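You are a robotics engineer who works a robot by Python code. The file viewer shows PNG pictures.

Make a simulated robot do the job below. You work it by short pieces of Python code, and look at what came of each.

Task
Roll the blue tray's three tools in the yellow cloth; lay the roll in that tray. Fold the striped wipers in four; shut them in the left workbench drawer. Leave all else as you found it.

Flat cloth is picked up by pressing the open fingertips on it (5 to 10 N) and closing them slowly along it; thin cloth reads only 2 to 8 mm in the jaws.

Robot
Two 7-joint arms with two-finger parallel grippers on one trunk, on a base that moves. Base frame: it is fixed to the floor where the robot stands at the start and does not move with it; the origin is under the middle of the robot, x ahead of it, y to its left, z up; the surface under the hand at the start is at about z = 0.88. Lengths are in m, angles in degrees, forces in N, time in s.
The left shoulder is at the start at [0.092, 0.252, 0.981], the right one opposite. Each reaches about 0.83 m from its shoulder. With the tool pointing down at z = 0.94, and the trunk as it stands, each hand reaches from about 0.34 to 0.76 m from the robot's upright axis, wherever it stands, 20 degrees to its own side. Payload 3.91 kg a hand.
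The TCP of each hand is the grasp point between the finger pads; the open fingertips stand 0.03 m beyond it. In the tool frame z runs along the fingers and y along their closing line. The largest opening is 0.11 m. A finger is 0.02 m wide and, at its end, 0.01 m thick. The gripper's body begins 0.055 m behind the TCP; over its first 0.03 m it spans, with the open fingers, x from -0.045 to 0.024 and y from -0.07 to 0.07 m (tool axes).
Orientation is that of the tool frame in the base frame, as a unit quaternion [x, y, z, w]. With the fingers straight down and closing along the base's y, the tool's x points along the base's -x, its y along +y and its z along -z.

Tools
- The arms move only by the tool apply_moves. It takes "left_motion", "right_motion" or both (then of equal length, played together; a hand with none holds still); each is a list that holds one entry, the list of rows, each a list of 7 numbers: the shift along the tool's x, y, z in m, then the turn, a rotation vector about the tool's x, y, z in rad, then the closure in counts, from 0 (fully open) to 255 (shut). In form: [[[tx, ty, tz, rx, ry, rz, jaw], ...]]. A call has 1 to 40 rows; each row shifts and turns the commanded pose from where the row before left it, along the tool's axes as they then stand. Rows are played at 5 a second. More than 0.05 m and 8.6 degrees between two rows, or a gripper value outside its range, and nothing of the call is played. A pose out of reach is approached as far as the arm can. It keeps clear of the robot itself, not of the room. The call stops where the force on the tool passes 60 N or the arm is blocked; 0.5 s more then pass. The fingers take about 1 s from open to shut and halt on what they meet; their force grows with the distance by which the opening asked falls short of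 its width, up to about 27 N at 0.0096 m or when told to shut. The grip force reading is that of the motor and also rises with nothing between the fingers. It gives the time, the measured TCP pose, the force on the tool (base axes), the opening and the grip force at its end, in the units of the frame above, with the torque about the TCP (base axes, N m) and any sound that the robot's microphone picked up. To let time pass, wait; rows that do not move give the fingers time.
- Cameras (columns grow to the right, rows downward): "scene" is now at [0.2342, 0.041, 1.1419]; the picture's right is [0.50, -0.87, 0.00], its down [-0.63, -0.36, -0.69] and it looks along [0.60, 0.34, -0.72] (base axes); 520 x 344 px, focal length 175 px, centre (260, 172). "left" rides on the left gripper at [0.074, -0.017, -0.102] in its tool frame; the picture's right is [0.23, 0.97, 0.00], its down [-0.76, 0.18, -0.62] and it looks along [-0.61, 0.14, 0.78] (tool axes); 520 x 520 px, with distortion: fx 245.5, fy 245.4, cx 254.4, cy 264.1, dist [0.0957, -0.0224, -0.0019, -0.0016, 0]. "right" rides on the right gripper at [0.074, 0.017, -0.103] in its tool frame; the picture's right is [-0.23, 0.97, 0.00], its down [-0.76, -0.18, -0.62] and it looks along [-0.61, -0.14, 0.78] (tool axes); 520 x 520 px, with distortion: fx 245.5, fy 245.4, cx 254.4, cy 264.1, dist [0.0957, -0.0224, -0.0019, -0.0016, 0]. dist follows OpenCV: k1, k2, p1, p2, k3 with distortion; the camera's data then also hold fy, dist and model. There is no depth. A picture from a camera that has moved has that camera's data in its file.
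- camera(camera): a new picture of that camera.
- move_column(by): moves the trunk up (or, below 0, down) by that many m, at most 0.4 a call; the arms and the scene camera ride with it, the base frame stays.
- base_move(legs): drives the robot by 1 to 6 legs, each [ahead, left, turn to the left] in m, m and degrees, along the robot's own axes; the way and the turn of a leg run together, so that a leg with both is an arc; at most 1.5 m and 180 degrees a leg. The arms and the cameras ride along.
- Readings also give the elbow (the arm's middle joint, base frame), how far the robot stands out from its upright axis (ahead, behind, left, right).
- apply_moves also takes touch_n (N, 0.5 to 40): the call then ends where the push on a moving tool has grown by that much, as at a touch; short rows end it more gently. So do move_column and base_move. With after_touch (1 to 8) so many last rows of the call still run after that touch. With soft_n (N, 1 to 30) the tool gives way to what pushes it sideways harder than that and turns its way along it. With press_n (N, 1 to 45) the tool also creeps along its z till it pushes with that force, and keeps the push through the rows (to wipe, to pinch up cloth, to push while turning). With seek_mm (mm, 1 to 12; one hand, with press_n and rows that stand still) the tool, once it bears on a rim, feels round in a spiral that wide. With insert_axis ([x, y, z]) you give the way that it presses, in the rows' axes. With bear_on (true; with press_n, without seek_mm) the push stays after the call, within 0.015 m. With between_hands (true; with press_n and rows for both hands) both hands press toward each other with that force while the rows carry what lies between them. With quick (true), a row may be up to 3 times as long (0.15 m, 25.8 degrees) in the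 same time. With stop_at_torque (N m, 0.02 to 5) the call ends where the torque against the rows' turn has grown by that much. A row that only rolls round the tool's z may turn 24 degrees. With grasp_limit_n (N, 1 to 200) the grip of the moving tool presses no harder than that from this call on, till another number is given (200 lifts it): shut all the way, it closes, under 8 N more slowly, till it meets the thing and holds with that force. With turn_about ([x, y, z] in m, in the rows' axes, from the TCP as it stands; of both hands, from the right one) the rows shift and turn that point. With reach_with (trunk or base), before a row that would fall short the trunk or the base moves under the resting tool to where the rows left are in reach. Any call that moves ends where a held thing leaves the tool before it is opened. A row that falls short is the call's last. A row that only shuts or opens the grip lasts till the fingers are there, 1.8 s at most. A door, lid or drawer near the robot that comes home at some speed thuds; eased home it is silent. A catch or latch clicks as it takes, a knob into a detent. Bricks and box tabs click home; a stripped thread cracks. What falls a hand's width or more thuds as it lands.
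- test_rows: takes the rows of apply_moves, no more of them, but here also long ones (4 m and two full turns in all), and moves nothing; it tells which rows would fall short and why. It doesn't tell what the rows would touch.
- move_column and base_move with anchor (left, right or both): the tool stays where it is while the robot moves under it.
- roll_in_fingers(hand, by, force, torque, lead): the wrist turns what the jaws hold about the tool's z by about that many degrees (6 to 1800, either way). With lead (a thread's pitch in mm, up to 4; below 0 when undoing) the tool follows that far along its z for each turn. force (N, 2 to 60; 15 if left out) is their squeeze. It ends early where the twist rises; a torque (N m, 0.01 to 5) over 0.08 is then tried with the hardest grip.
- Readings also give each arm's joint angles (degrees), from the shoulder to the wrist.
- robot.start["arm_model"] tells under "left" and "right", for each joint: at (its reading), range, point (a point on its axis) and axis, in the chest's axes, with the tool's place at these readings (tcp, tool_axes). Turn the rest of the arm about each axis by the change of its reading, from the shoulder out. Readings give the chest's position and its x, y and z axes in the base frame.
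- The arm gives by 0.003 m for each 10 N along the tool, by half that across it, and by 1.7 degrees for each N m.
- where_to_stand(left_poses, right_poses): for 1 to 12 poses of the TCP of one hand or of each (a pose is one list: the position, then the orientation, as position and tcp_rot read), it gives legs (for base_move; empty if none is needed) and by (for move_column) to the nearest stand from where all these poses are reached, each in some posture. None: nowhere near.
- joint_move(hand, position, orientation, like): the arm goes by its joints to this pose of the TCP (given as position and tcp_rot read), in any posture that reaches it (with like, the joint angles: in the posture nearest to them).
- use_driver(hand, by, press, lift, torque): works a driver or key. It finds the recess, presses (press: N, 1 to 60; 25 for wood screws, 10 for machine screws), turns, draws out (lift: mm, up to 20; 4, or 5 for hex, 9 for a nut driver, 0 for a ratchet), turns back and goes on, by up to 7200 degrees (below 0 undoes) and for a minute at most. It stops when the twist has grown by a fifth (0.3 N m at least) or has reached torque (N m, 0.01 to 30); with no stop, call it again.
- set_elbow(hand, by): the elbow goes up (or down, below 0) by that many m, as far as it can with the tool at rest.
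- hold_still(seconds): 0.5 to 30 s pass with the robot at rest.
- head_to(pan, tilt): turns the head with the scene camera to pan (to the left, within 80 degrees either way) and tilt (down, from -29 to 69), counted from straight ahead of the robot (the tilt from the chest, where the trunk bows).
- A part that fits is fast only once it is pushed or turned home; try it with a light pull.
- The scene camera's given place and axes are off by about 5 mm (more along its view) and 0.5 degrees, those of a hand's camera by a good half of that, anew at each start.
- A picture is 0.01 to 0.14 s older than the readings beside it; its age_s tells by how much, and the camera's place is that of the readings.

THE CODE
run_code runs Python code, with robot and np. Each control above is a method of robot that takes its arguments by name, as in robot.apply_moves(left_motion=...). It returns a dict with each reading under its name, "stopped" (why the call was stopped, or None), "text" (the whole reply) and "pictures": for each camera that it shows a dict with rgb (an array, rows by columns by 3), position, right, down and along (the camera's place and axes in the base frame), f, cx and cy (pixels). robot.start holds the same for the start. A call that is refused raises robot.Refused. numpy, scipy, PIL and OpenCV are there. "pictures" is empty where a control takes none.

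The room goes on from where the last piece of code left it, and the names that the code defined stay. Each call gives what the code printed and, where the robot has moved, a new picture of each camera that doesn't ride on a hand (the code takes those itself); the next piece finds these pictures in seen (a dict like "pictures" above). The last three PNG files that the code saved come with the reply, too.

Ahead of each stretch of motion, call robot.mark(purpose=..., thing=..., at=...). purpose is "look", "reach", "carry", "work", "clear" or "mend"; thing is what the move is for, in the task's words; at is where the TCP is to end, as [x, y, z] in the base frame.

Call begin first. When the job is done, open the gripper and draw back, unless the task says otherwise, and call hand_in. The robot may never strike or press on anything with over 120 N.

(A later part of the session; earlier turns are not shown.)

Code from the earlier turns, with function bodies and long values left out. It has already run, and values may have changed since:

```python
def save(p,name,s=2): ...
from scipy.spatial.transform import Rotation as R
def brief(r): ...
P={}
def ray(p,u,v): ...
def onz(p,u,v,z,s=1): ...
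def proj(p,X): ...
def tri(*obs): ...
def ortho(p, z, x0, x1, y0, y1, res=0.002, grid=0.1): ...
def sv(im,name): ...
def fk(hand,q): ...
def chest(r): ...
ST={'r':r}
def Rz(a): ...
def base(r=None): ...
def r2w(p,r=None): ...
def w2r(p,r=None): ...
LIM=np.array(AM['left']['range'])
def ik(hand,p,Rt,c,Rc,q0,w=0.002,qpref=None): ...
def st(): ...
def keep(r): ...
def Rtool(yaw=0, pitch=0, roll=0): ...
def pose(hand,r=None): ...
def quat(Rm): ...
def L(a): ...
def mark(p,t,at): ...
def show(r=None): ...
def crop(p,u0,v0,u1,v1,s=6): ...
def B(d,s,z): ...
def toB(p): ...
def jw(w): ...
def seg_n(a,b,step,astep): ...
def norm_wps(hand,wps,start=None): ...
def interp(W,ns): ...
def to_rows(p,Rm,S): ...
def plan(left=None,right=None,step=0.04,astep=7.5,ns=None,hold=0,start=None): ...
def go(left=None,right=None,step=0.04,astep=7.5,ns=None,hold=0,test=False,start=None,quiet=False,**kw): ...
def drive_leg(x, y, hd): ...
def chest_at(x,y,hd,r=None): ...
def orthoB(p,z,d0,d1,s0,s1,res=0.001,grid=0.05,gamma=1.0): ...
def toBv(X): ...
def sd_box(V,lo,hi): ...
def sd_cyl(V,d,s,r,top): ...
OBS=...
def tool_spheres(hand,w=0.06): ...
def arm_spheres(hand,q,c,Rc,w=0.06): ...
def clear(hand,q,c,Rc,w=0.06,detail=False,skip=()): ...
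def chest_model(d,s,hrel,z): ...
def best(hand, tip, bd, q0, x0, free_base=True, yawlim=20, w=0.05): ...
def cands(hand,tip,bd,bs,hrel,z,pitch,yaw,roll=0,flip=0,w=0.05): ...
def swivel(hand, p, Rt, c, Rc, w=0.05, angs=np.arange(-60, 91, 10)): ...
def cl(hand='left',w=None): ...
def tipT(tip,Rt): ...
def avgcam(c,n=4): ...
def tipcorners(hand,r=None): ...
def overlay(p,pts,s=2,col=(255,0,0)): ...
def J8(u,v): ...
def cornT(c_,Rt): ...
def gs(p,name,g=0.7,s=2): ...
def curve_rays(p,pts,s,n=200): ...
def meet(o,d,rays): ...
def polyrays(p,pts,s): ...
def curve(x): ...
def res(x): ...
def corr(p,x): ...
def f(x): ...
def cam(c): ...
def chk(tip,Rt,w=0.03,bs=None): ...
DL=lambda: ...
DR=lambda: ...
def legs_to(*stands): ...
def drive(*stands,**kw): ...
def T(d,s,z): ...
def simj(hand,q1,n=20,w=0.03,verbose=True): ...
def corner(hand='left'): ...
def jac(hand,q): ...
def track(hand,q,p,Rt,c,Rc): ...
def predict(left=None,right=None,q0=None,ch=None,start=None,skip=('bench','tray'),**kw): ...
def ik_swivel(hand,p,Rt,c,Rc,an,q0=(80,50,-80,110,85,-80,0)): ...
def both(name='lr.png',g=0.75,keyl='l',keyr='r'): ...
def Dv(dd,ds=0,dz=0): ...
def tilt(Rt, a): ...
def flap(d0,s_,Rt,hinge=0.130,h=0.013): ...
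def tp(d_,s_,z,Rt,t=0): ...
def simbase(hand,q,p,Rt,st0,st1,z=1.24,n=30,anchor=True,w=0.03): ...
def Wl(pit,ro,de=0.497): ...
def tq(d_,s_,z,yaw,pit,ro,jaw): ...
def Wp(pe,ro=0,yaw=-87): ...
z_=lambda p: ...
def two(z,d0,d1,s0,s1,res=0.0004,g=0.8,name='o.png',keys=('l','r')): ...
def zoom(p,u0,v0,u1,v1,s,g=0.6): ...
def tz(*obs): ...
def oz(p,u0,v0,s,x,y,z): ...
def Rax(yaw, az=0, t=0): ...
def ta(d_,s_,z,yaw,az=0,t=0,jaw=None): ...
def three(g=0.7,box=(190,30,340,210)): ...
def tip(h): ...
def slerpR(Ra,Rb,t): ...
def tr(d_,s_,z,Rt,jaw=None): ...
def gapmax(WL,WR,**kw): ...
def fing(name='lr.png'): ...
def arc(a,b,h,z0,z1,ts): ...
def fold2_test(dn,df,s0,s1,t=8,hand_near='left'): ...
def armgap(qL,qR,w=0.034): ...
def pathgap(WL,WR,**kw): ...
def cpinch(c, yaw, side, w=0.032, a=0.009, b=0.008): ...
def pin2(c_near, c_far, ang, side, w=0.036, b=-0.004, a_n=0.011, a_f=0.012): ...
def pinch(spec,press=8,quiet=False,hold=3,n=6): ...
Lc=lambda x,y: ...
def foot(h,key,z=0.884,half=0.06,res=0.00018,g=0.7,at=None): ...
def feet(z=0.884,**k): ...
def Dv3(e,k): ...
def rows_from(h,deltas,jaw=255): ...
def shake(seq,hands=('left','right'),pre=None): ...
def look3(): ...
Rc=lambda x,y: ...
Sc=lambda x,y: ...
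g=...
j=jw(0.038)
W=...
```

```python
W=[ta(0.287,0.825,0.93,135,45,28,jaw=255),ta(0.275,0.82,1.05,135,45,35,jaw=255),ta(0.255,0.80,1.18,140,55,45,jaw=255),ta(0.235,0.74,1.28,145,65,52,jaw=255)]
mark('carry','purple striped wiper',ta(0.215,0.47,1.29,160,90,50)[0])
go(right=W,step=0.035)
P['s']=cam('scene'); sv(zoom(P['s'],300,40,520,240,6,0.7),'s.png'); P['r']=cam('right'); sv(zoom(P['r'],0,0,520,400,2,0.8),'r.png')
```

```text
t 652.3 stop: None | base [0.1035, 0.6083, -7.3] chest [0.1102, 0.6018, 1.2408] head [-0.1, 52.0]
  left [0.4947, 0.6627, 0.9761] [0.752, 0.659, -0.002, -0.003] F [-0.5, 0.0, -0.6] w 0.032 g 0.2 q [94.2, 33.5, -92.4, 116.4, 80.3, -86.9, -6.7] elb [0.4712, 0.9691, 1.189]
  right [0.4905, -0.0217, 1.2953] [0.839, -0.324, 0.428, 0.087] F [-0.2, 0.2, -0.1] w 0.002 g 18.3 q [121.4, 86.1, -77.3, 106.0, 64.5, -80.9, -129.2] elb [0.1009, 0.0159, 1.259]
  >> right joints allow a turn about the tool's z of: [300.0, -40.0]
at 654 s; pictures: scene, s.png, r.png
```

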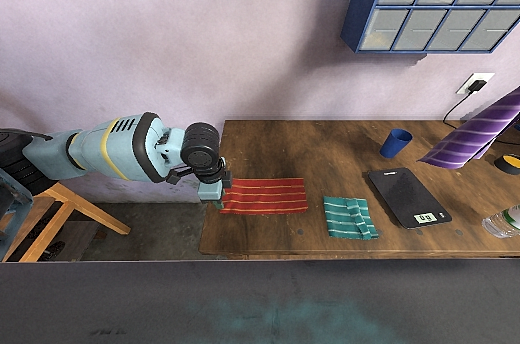

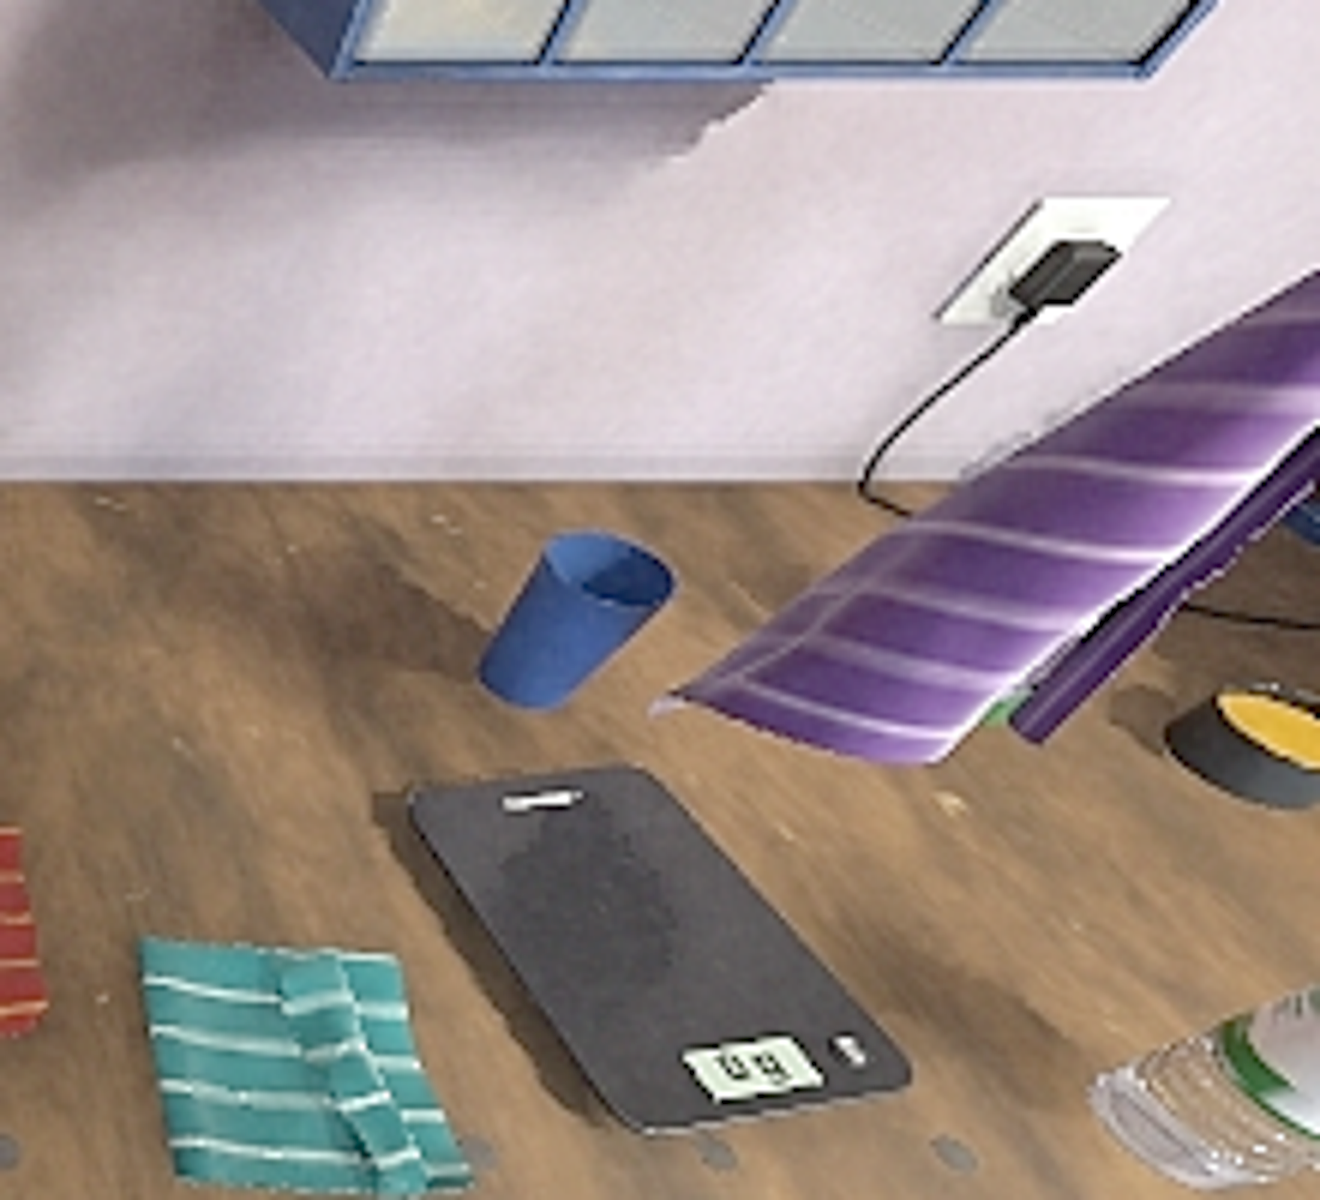

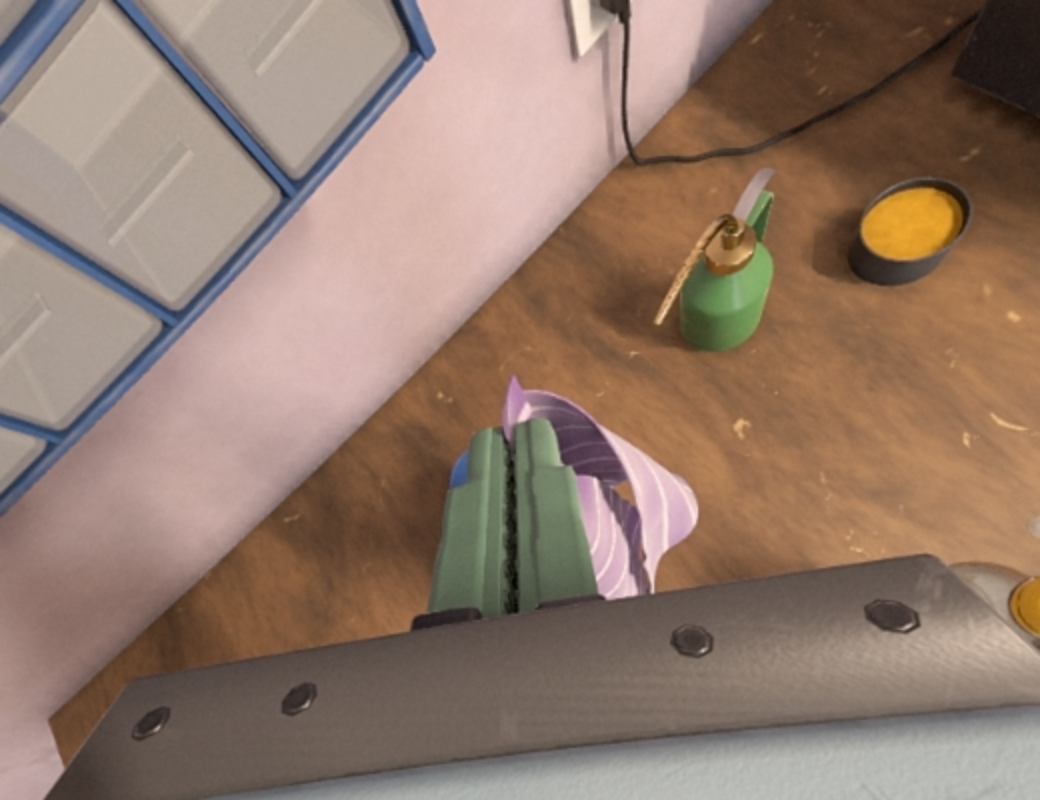

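```python
print([k for k in ST['r'].keys()])
print(ST['r']['text'])
for d_ in (0.40,0.46,0.52,0.58):
    p,Rt,_=ta(d_,0.30,0.885,90); p2,Rt2,_=ta(d_,0.04,0.885,-90)
    r=robot.where_to_stand(left_poses=[L(p2)+L(R.from_matrix(Rt2).as_quat())],right_poses=[L(p)+L(R.from_matrix(Rt).as_quat())]); print(d_,r['text'][:200])
```

```text
['stopped', 'text', 'time', 'left_position', 'left_tcp_rot', 'left_force', 'left_ft_torque', 'left_gripper_width', 'left_grasp_force', 'left_joint angles', 'left_elbow', 'right_position', 'right_tcp_rot', 'right_force', 'right_ft_torque', 'right_gripper_width', 'right_grasp_force', 'right_joint angles', 'right_elbow', "right joints allow a turn about the tool's z of", 'trunk travel left (down, up)', 'robot x, y, heading', 'stands out', 'chest position', 'chest axes', 'head pan, tilt', 'pictures']
time: 652.3
left_position: [0.4947, 0.6627, 0.9761]
left_tcp_rot: [0.752, 0.659, -0.002, -0.003]
left_force: [-0.5, 0.0, -0.6]
left_ft_torque: [-0.02, -0.07, 0.0]
left_gripper_width: 0.032
left_grasp_force: 0.2
left_joint angles: [94.2, 33.5, -92.4, 116.4, 80.3, -86.9, -6.7]
left_elbow: [0.4712, 0.9691, 1.189]
right_position: [0.4905, -0.0217, 1.2953]
right_tcp_rot: [0.839, -0.324, 0.428, 0.087]
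right_force: [-0.2, 0.2, -0.1]
right_ft_torque: [-0.08, -0.04, -0.01]
right_gripper_width: 0.002
right_grasp_force: 18.3
right_joint angles: [121.4, 86.1, -77.3, 106.0, 64.5, -80.9, -129.2]
right_elbow: [0.1009, 0.0159, 1.259]
right joints allow a turn about the tool's z of: [300.0, -40.0]
trunk travel left (down, up): [-0.489, 0.025]
robot x, y, heading: [0.1035, 0.6083, -7.3]
stands out: [0.5, 0.28, 0.47, 0.64]
chest position: [0.1102, 0.6018, 1.2408]
chest axes: [[0.9651, -0.1268, -0.2293], [0.1302, 0.9915, -0.0002], [0.2274, -0.0297, 0.9733]]
head pan, tilt: [-0.1, 52.0]
0.4 legs: [[0.15, -0.225, 0.0]]
by: -0.1
0.46 legs: [[0.45, 0.45, 0.0], [0.0, 0.0, -30.0]]
by: -0.1
0.52 legs: [[0.525, 0.45, 0.0], [0.0, 0.0, -30.0]]
by: -0.1
0.58 legs: [[0.525, 0.45, 0.0], [0.0, 0.0, -30.0]]
by: -0.2
at 656 s; pictures: scene
```

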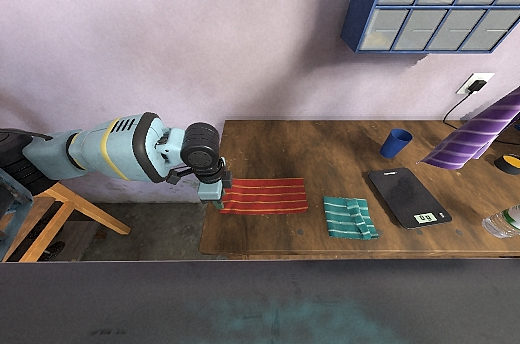

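```python
W=[ta(0.225,0.60,1.29,140,75,50,jaw=255),ta(0.215,0.47,1.275,130,80,42,jaw=255)]
W2=[ta(0.25,0.465,1.22,125,80,38,jaw=255),ta(0.31,0.45,1.15,120,80,35,jaw=255),ta(0.38,0.43,1.06,120,80,35,jaw=255),ta(0.43,0.40,0.97,120,85,35,jaw=255),ta(0.44,0.36,0.91,120,90,35,jaw=255)]
predict(right=W+W2); go(right=W+W2,test=True)
go(right=W,step=0.035,hold=3)
P['s']=avgcam('scene'); sv(zoom(P['s'],270,40,460,240,6,0.7),'s.png'); P['r']=cam('right'); sv(zoom(P['r'],0,0,520,400,2,0.8),'r.png')
```

```text
pred right q [ 88.  28. -90.  70.  51. -55. -66.] elb [0.073 0.542 1.156] clear (0.084, {}) err 0.0 limit (16, 6) minj6 55
21 rows: every row is in reach
t 659.0 stop: None | base [0.1035, 0.6083, -7.3] chest [0.1103, 0.6016, 1.241] head [-0.1, 52.0]
  left [0.4948, 0.6624, 0.976] [0.752, 0.659, -0.002, -0.003] F [-0.5, 0.0, -0.4] w 0.032 g 0.1 q [94.2, 33.5, -92.5, 116.4, 80.3, -86.9, -6.7] elb [0.4712, 0.9691, 1.189]
  right [0.5046, 0.2404, 1.2977] [0.82, -0.447, 0.35, -0.073] F [-0.3, 0.6, -0.6] w 0.002 g 18.4 q [123.7, 62.6, -73.3, 123.2, 77.6, -98.7, -74.1] elb [0.223, 0.0478, 1.307]
  >> right joints allow a turn about the tool's z of: [250.0, -100.0]
at 661 s; pictures: scene, s.png, r.png
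```

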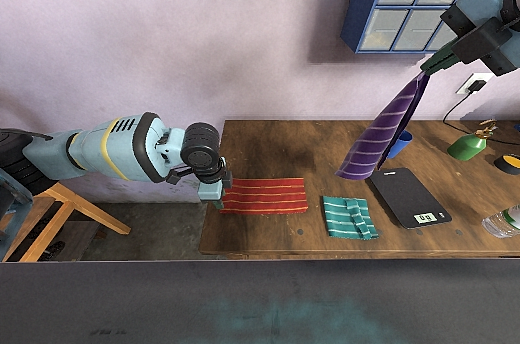

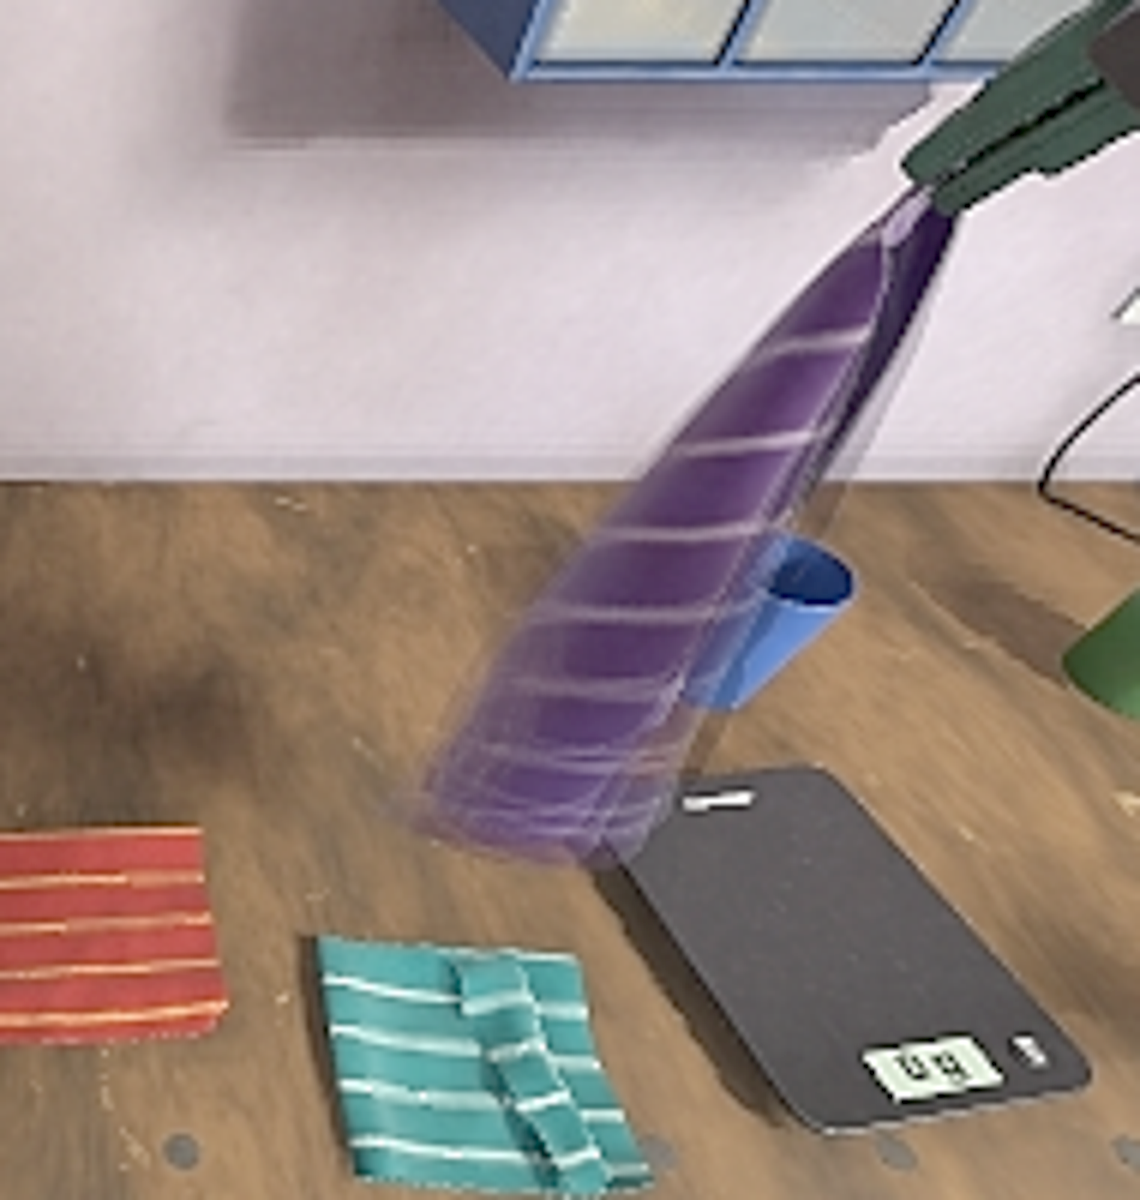

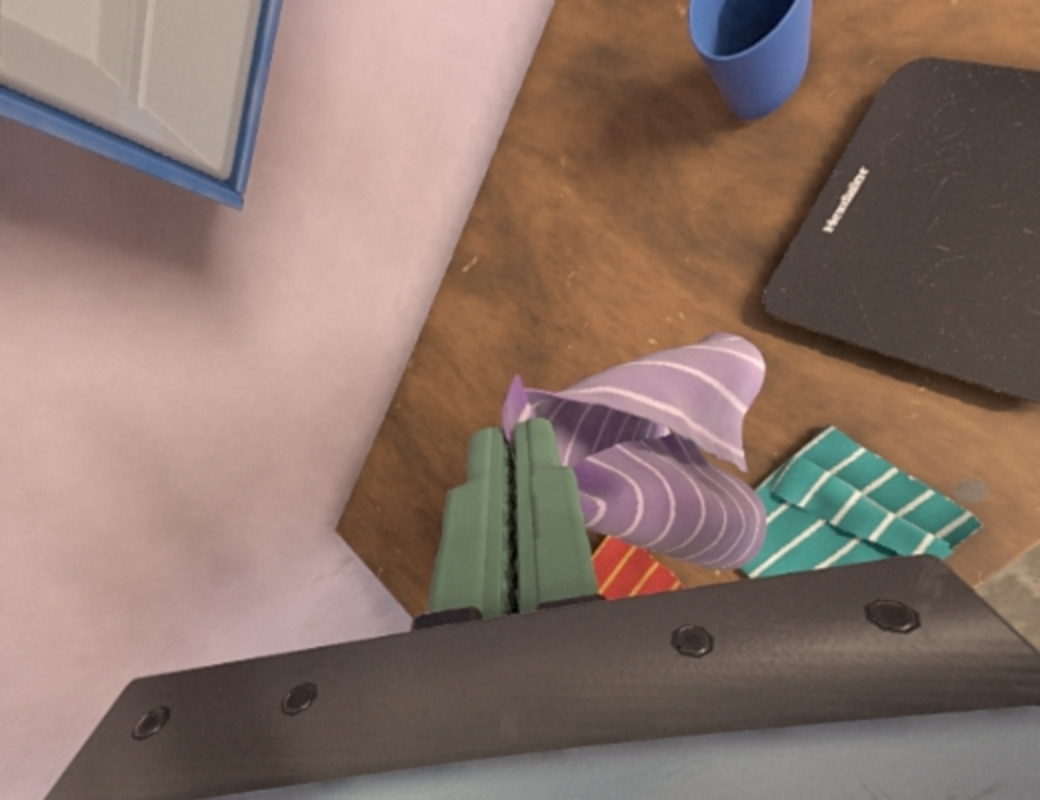

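```python
W2=[ta(0.235,0.468,1.235,128,80,40,jaw=255),ta(0.27,0.465,1.205,125,80,38,jaw=255),ta(0.33,0.455,1.14,120,80,35,jaw=255),ta(0.39,0.44,1.06,120,80,35,jaw=255),ta(0.43,0.405,0.975,120,85,35,jaw=255),ta(0.44,0.35,0.905,120,90,35,jaw=255)]
mark('carry','purple striped wiper',W2[-1][0])
go(right=W2,step=0.03,quiet=True)
j=jw(0.03)
mark('clear','purple striped wiper',ta(0.33,0.32,1.02,110,90,15)[0])
go(right=[ta(0.442,0.345,0.905,120,90,35,jaw=j)],ns=[2],hold=1,quiet=True)
go(right=[ta(0.425,0.335,0.96,118,90,30,jaw=j),ta(0.33,0.32,1.02,110,90,15,jaw=j)])
P['s']=avgcam('scene'); sv(zoom(P['s'],200,110,420,260,7,0.7),'s.png'); P['r']=cam('right'); sv(zoom(P['r'],0,0,520,400,2,0.8),'r.png')
```

```text
t 667.2 stop: None | base [0.1035, 0.6083, -7.3] chest [0.1102, 0.6016, 1.2408] head [-0.1, 52.0]
  left [0.4947, 0.6625, 0.9758] [0.752, 0.659, -0.002, -0.003] F [-0.5, -0.2, -0.5] w 0.032 g 0.1 q [94.2, 33.5, -92.4, 116.4, 80.3, -86.9, -6.7] elb [0.4708, 0.9691, 1.1881]
  right [0.649, 0.3689, 1.0498] [0.776, -0.617, 0.111, -0.067] F [0.2, 0.3, 0.1] w 0.0301 g 0.0 q [98.2, 31.0, -82.9, 87.3, 73.2, -85.8, -54.6] elb [0.375, 0.1659, 1.213]
  >> right joints allow a turn about the tool's z of: [250.0, -120.0]
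at 667 s; pictures: scene, s.png, r.png
```

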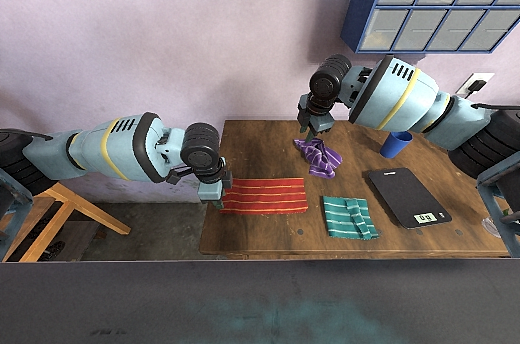

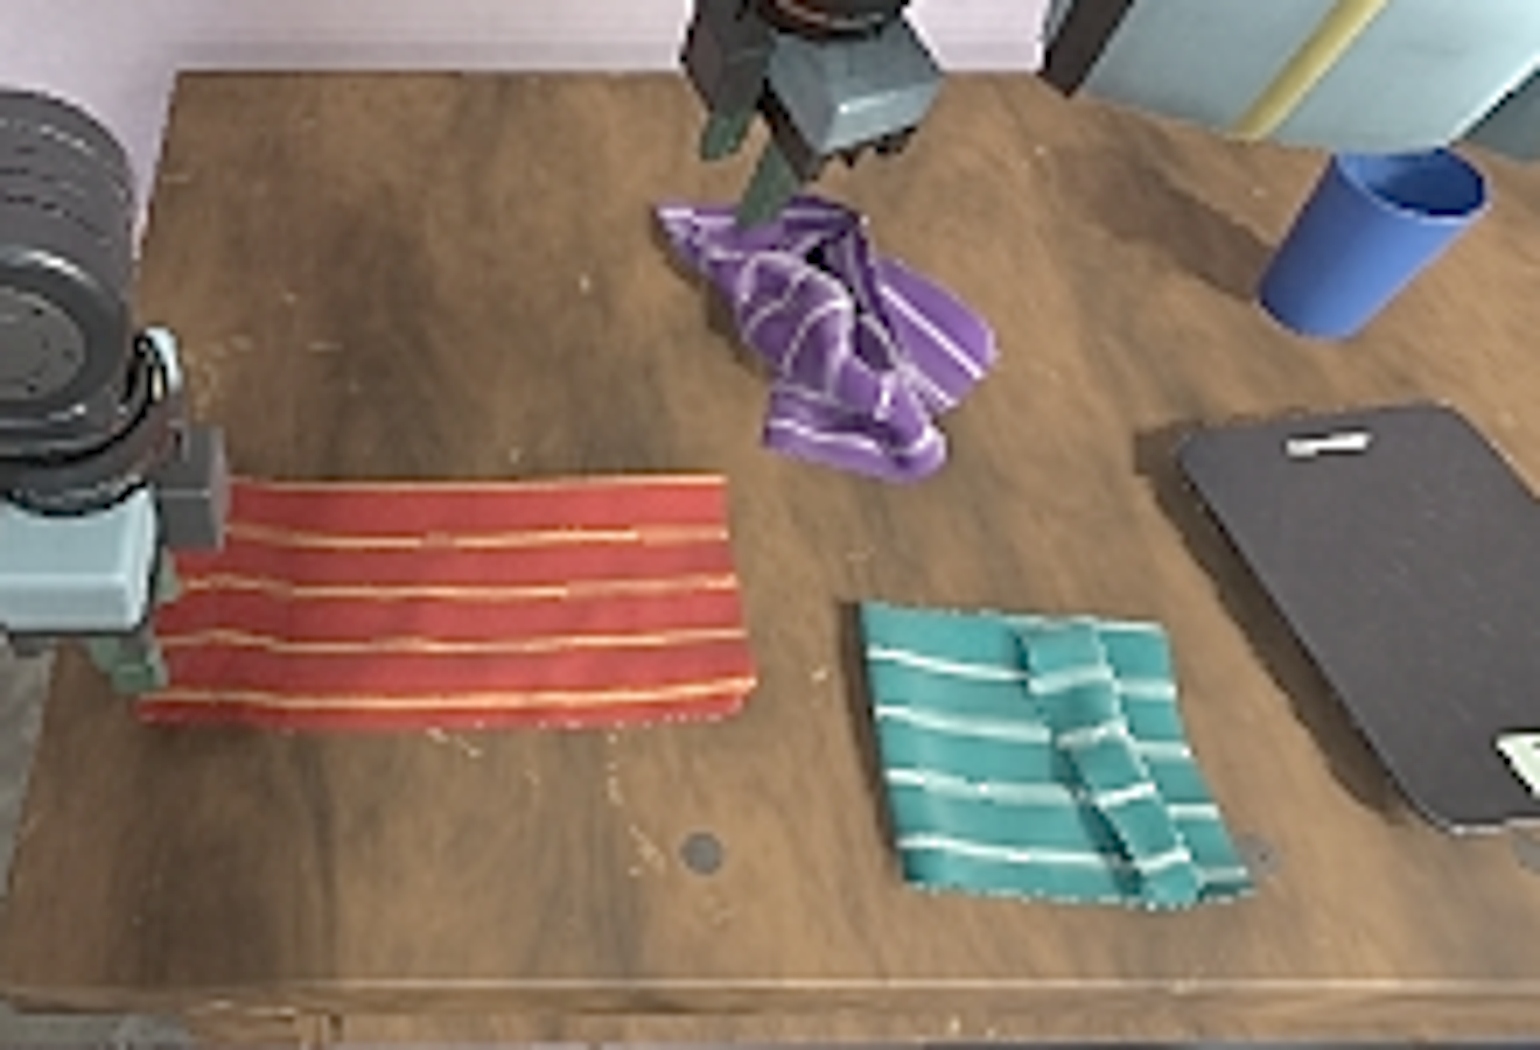

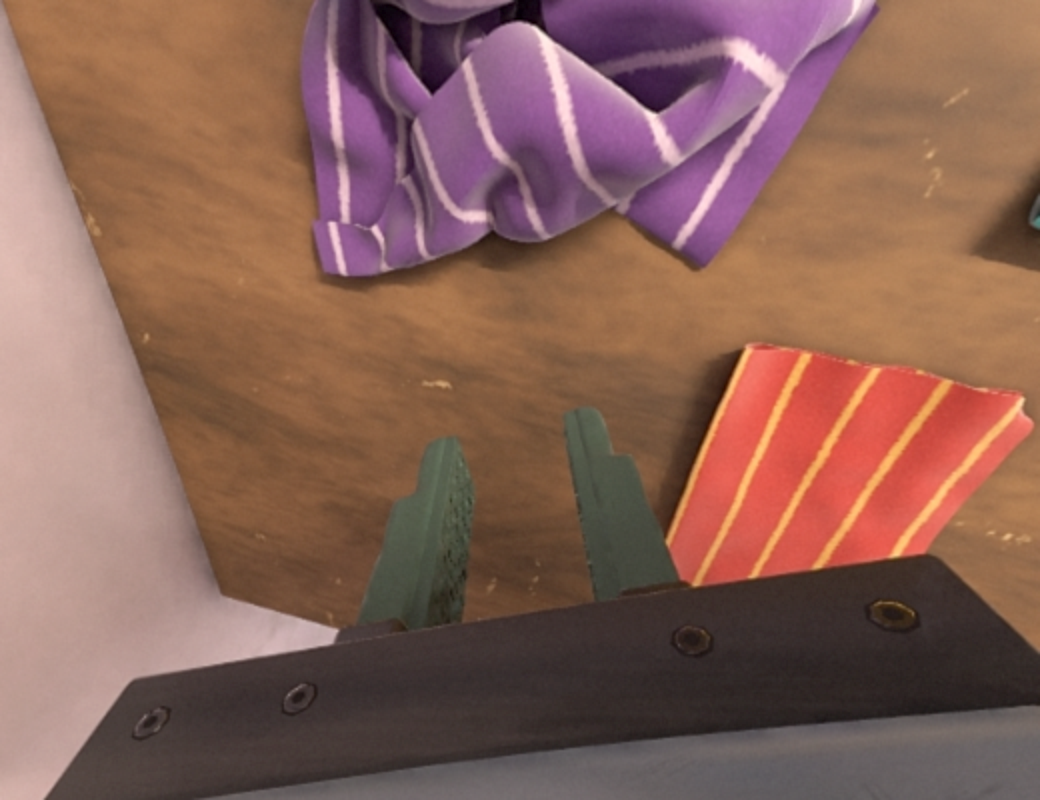

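```python
print(oz(P['r'],0,0,2,703,268,0.882))
mark('reach','left workbench drawer',B(0.0,0.345,0.80))
drive((-0.43,0.24,0))
P['s']=avgcam('scene'); sv(zoom(P['s'],150,110,420,270,6,0.6),'s.png'); P['l']=avgcam('left'); P['r']=avgcam('right'); sv(np.hstack([zoom(P['l'],0,0,520,340,1.8,0.6) if False else zoom(P['l'],20,0,500,340,2,0.6),zoom(P['r'],20,0,500,340,2,0.8)]),'lr.png'); print(toB(tip('left')),toB(tip('right')))
```

```text
[0.2806 0.3571 0.882 ]
t 669.2 stop: None | base [-0.0841, 0.5411, -7.1] chest [-0.0807, 0.5397, 1.2408] head [-0.1, 52.0]
  left [0.304, 0.601, 0.9762] [0.751, 0.66, -0.001, -0.003] F [-0.8, -0.1, -0.2] w 0.032 g 0.0 q [94.2, 33.5, -92.4, 116.4, 80.3, -86.9, -6.7] elb [0.28, 0.907, 1.1892]
  right [0.4591, 0.3076, 1.0502] [0.777, -0.617, 0.11, -0.067] F [-0.5, 0.4, -0.1] w 0.0301 g 0.1 q [98.2, 30.9, -82.9, 87.1, 73.3, -85.8, -54.7] elb [0.1859, 0.1041, 1.213]
  base [-0.4279  0.2455  0.    ] 0.4
[-0.051   0.1357  0.9462] [0.1487 0.4065 1.0212]
at 669 s; pictures: scene, s.png, lr.png
```

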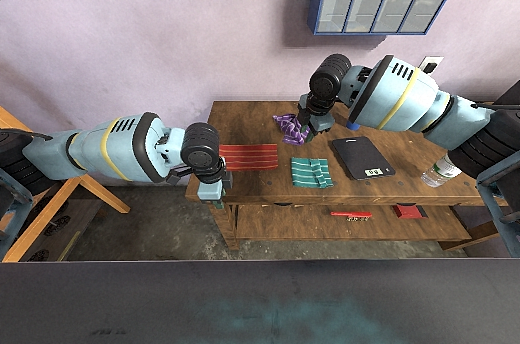

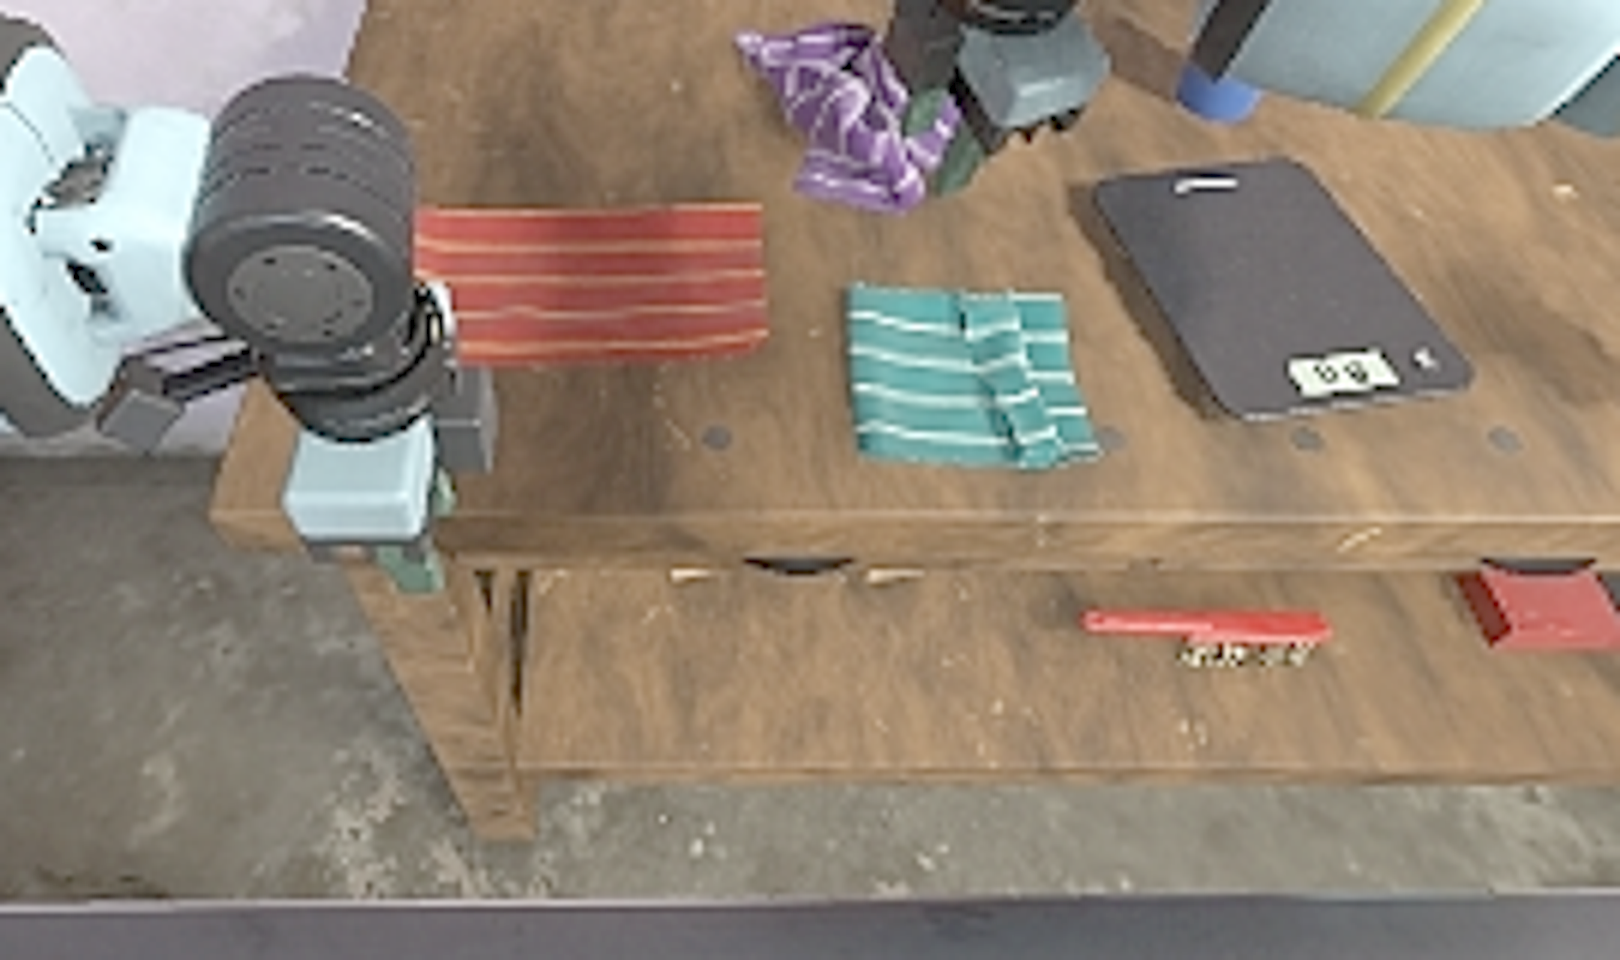

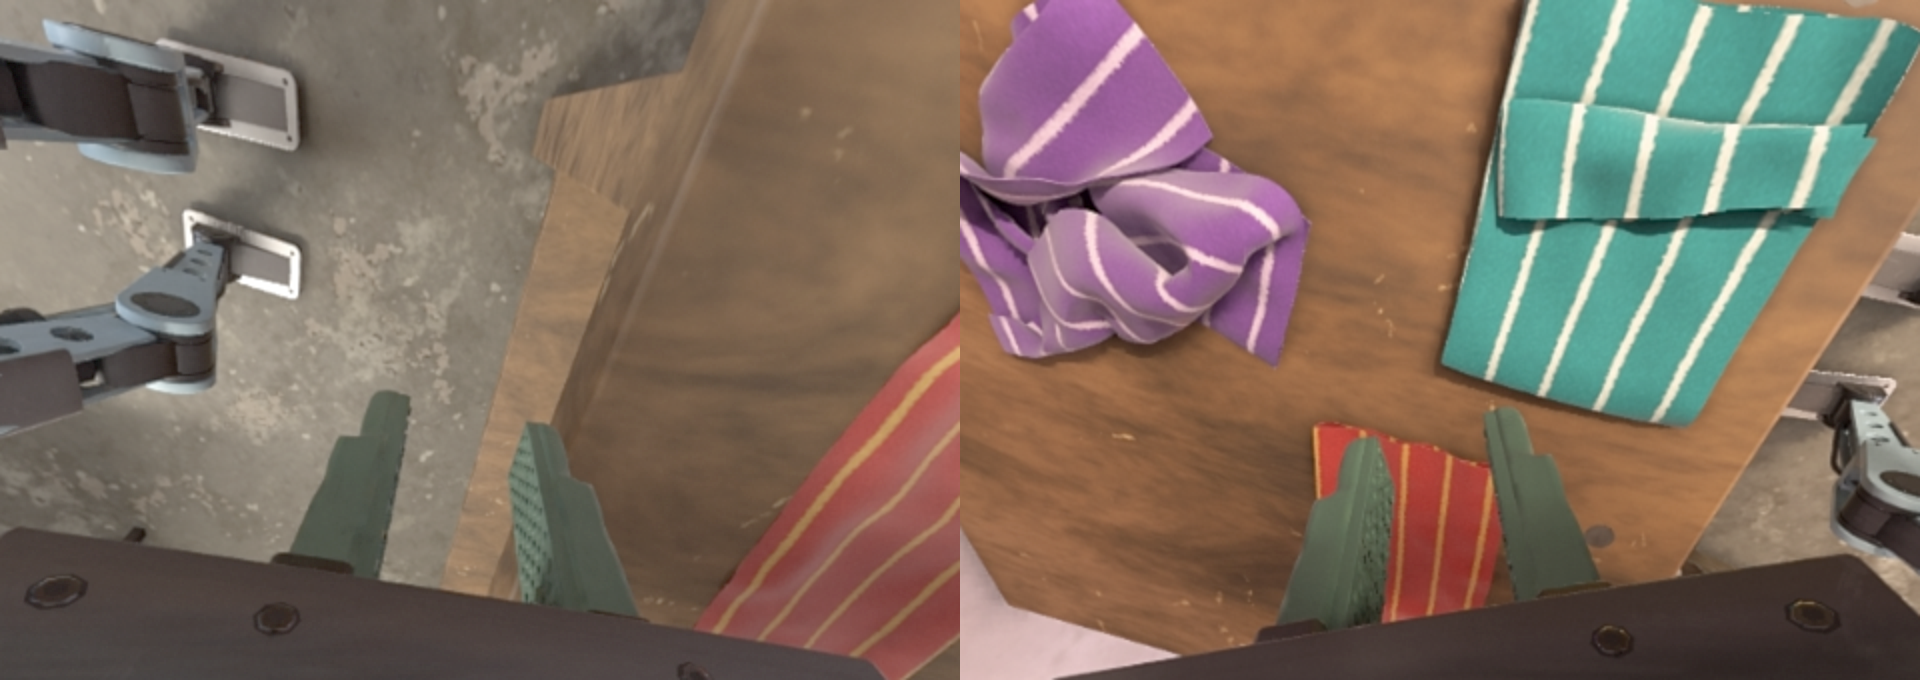

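```python
j=jw(0.10)
W=[ta(0.04,0.39,1.02,140,90,40,jaw=jw(0.06)),ta(-0.05,0.36,0.97,172,90,68,jaw=j)]
predict(right=W); go(right=W,test=True)
c=chest_model(-0.428,0.2455,0.4,1.08)
q=predict(right=W)['right']
for tgt in [ta(-0.05,0.35,0.81,172,90,68),ta(0.055,0.345,0.775,180,90,80),ta(-0.10,0.345,0.775,180,90,70),ta(-0.20,0.345,0.775,180,90,50)]:
    for i in range(30): q,e=track('right',q,tgt[0],tgt[1],*c)
    print(q.round(0),round(e,4),toB(c[0]+c[1]@fk('right',q)[2][3]).round(3))
print(LIM)
```

```text
pred right q [  81.   29. -117.  140.  -14. -114.  -63.] elb [-0.128  0.636  1.109] clear (0.185, {}) err 0.0 limit (1, 6) minj6 84
12 rows: every row is in reach
  pred right q [  81.   29. -117.  140.  -14. -114.  -63.] elb [-0.128  0.636  1.109] clear (0.185, {}) err 0.0 limit (1, 6) minj6 84
[  70.   29. -100.  140.  -34. -113.  -86.] 0.0213 [-0.157  0.63   0.839]
[  77.   32. -102.  123.  -37.  -97.  -82.] 0.0 [-0.138  0.648  0.869]
[  58.   30. -105.  141.  -52. -113.  -97.] 0.0 [-0.212  0.635  0.803]
[  31.   20.  -95.  141.  -55. -113. -111.] 0.0541 [-0.343  0.585  0.748]
[[ -66.  170.]
 [ -23.  147.]
 [-147.  147.]
 [   2.  144.]
 [-164.  164.]
 [-115.  115.]
 [-172.  172.]]
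at 669 s; pictures: scene
```

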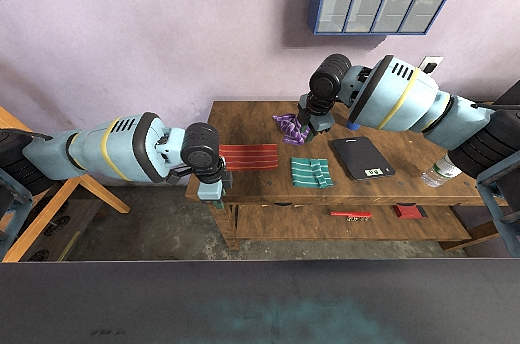

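```python
def chk(h,q0,poses,st,z):
    c=chest_model(*st,z); q=np.array(q0,float); out=[]
    for tgt in poses:
        for i in range(40): q,e=track(h,q,tgt[0],tgt[1],*c)
        mar=np.minimum(q-LIM[:,0],LIM[:,1]-q)
        out.append('e%.3f m%d(j%d) q4=%d'%(e,mar.min(),mar.argmin()+1,q[3]))
    return out,q
q0=[81,29,-117,120,-14,-90,-63]
for st in [(-0.428,0.2455,0.4),(-0.52,0.2455,0),(-0.60,0.2455,0)]:
  for z in (1.24,1.18,1.12,1.05):
    o,q=chk('right',q0,[ta(0.055,0.345,0.775,180,90,75),ta(-0.05,0.345,0.775,180,90,75),ta(-0.15,0.345,0.775,180,90,75),ta(-0.22,0.345,0.775,180,90,75)],st,z)
    print(st[0],z,o,q.round(0))
print(oz(P['s'],150,110,6,745,560,0.77),oz(P['s'],150,110,6,858,560,0.77),oz(P['s'],150,110,6,800,574,0.77))
def ond(p,u0,v0,s,x,y,d):
    a=oz(p,u0,v0,s,x,y,0.0); o=toB(p['position']); t=(d-o[0])/(a[0]-o[0]); return (o+t*(a-o)).round(4)
print('top lower edge',ond(P['s'],150,110,6,700,556,0.008),'upper',ond(P['s'],150,110,6,700,513,0.008))
```

```text
-0.428 1.24 ['e0.000 m24(j3) q4=89', 'e0.000 m12(j6) q4=101', 'e0.000 m6(j6) q4=106', 'e0.000 m5(j6) q4=106'] [  32.   25. -118.  106.  -63. -109.  -69.]
-0.428 1.18 ['e0.000 m21(j6) q4=105', 'e0.000 m5(j6) q4=115', 'e0.000 m5(j6) q4=119', 'e0.000 m4(j6) q4=119'] [  33.   28. -114.  119.  -71. -110.  -82.]
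-0.428 1.12 ['e0.000 m15(j6) q4=117', 'e0.000 m5(j6) q4=127', 'e0.000 m5(j6) q4=131', 'e0.000 m4(j6) q4=130'] [  33.   30. -111.  130.  -80. -110.  -95.]
-0.428 1.05 ['e0.000 m8(j6) q4=130', 'e0.000 m2(j6) q4=140', 'e0.000 m0(j4) q4=143', 'e0.000 m0(j6) q4=141'] [  38.   26. -115.  141.  -90. -115. -111.]
-0.52 1.24 ['e0.000 m27(j3) q4=73', 'e0.000 m24(j3) q4=91', 'e0.000 m12(j6) q4=101', 'e0.000 m3(j6) q4=105'] [  55.   18. -131.  105.  -39. -112.  -57.]
-0.52 1.18 ['e0.000 m30(j3) q4=90', 'e0.000 m20(j6) q4=106', 'e0.000 m5(j6) q4=115', 'e0.000 m2(j6) q4=119'] [  55.   25. -122.  119.  -50. -113.  -72.]
-0.52 1.12 ['e0.000 m31(j6) q4=104', 'e0.000 m14(j6) q4=119', 'e0.000 m4(j6) q4=128', 'e0.000 m2(j6) q4=131'] [  54.   29. -113.  131.  -59. -113.  -88.]
-0.52 1.05 ['e0.000 m24(j6) q4=117', 'e0.000 m6(j6) q4=132', 'e0.000 m0(j6) q4=141', 'e0.000 m0(j4) q4=143'] [  53.   28. -107.  144.  -68. -114. -106.]
-0.6 1.24 ['e0.000 m29(j3) q4=52', 'e0.000 m27(j3) q4=78', 'e0.000 m23(j3) q4=93', 'e0.000 m14(j6) q4=100'] [  61.   20. -126.  101.  -34. -101.  -55.]
-0.6 1.18 ['e0.000 m32(j3) q4=73', 'e0.000 m29(j3) q4=94', 'e0.000 m17(j6) q4=108', 'e0.000 m6(j6) q4=115'] [  70.   23. -125.  115.  -34. -108.  -63.]
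-0.6 1.12 ['e0.000 m36(j3) q4=88', 'e0.000 m27(j6) q4=108', 'e0.000 m11(j6) q4=121', 'e0.000 m6(j6) q4=127'] [  69.   29. -114.  128.  -42. -109.  -79.]
-0.6 1.05 ['e0.000 m38(j6) q4=102', 'e0.000 m20(j6) q4=121', 'e0.000 m3(j6) q4=134', 'e0.000 m2(j6) q4=140'] [  71.   30. -104.  141.  -46. -113.  -96.]
[0.0331 0.3026 0.77  ] [0.033  0.3792 0.77  ] [0.0226 0.339  0.77  ]
top lower edge [0.008  0.2701 0.8223] upper [0.008  0.2687 0.8746]
at 669 s; pictures: none, as the robot has not moved
```

```python
j=jw(0.10)
W=[ta(0.05,0.39,1.0,140,90,32,jaw=jw(0.06)),ta(-0.025,0.365,0.93,168,90,48,jaw=j),ta(-0.03,0.35,0.83,180,90,60,jaw=j),ta(-0.015,0.35,0.785,180,90,68,jaw=j)]
predict(right=W); r=go(right=W,test=True)
if 'every row' in r['text']:
    mark('reach','left workbench drawer',ta(0.05,0.35,0.775,180,90,75)[0])
    go(right=W)
    P['r']=avgcam('right'); sv(zoom(P['r'],0,0,520,340,3,0.6),'r.png'); P['l']=avgcam('left'); sv(zoom(P['l'],0,0,520,340,3,0.6),'l.png')
```

```text
pred right q [  73.   18. -133.  105.  -18.  -97.  -49.] elb [-0.134  0.578  1.057] clear (0.182, {}) err 0.0 limit (9, 4) minj6 84
15 rows: every row is in reach
t 672.6 stop: None | base [-0.0844, 0.541, -7.1] chest [-0.0804, 0.5398, 1.2409] head [-0.1, 52.0]
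  left [0.3043, 0.6011, 0.9765] [0.751, 0.66, -0.001, -0.003] F [-0.5, 0.1, -0.2] w 0.032 g 0.0 q [94.2, 33.5, -92.4, 116.4, 80.3, -86.9, -6.7] elb [0.28, 0.907, 1.1892]
  right [0.285, 0.3882, 0.7963] [0.827, -0.054, 0.558, 0.037] F [0.1, 0.3, -0.1] w 0.1 g 0.0 q [66.4, 22.6, -123.3, 104.6, -24.6, -93.5, -57.7] elb [0.1348, 0.152, 1.0329]
  >> right joints allow a turn about the tool's z of: [290.0, -130.0]
at 673 s; pictures: scene, r.png, l.png
```

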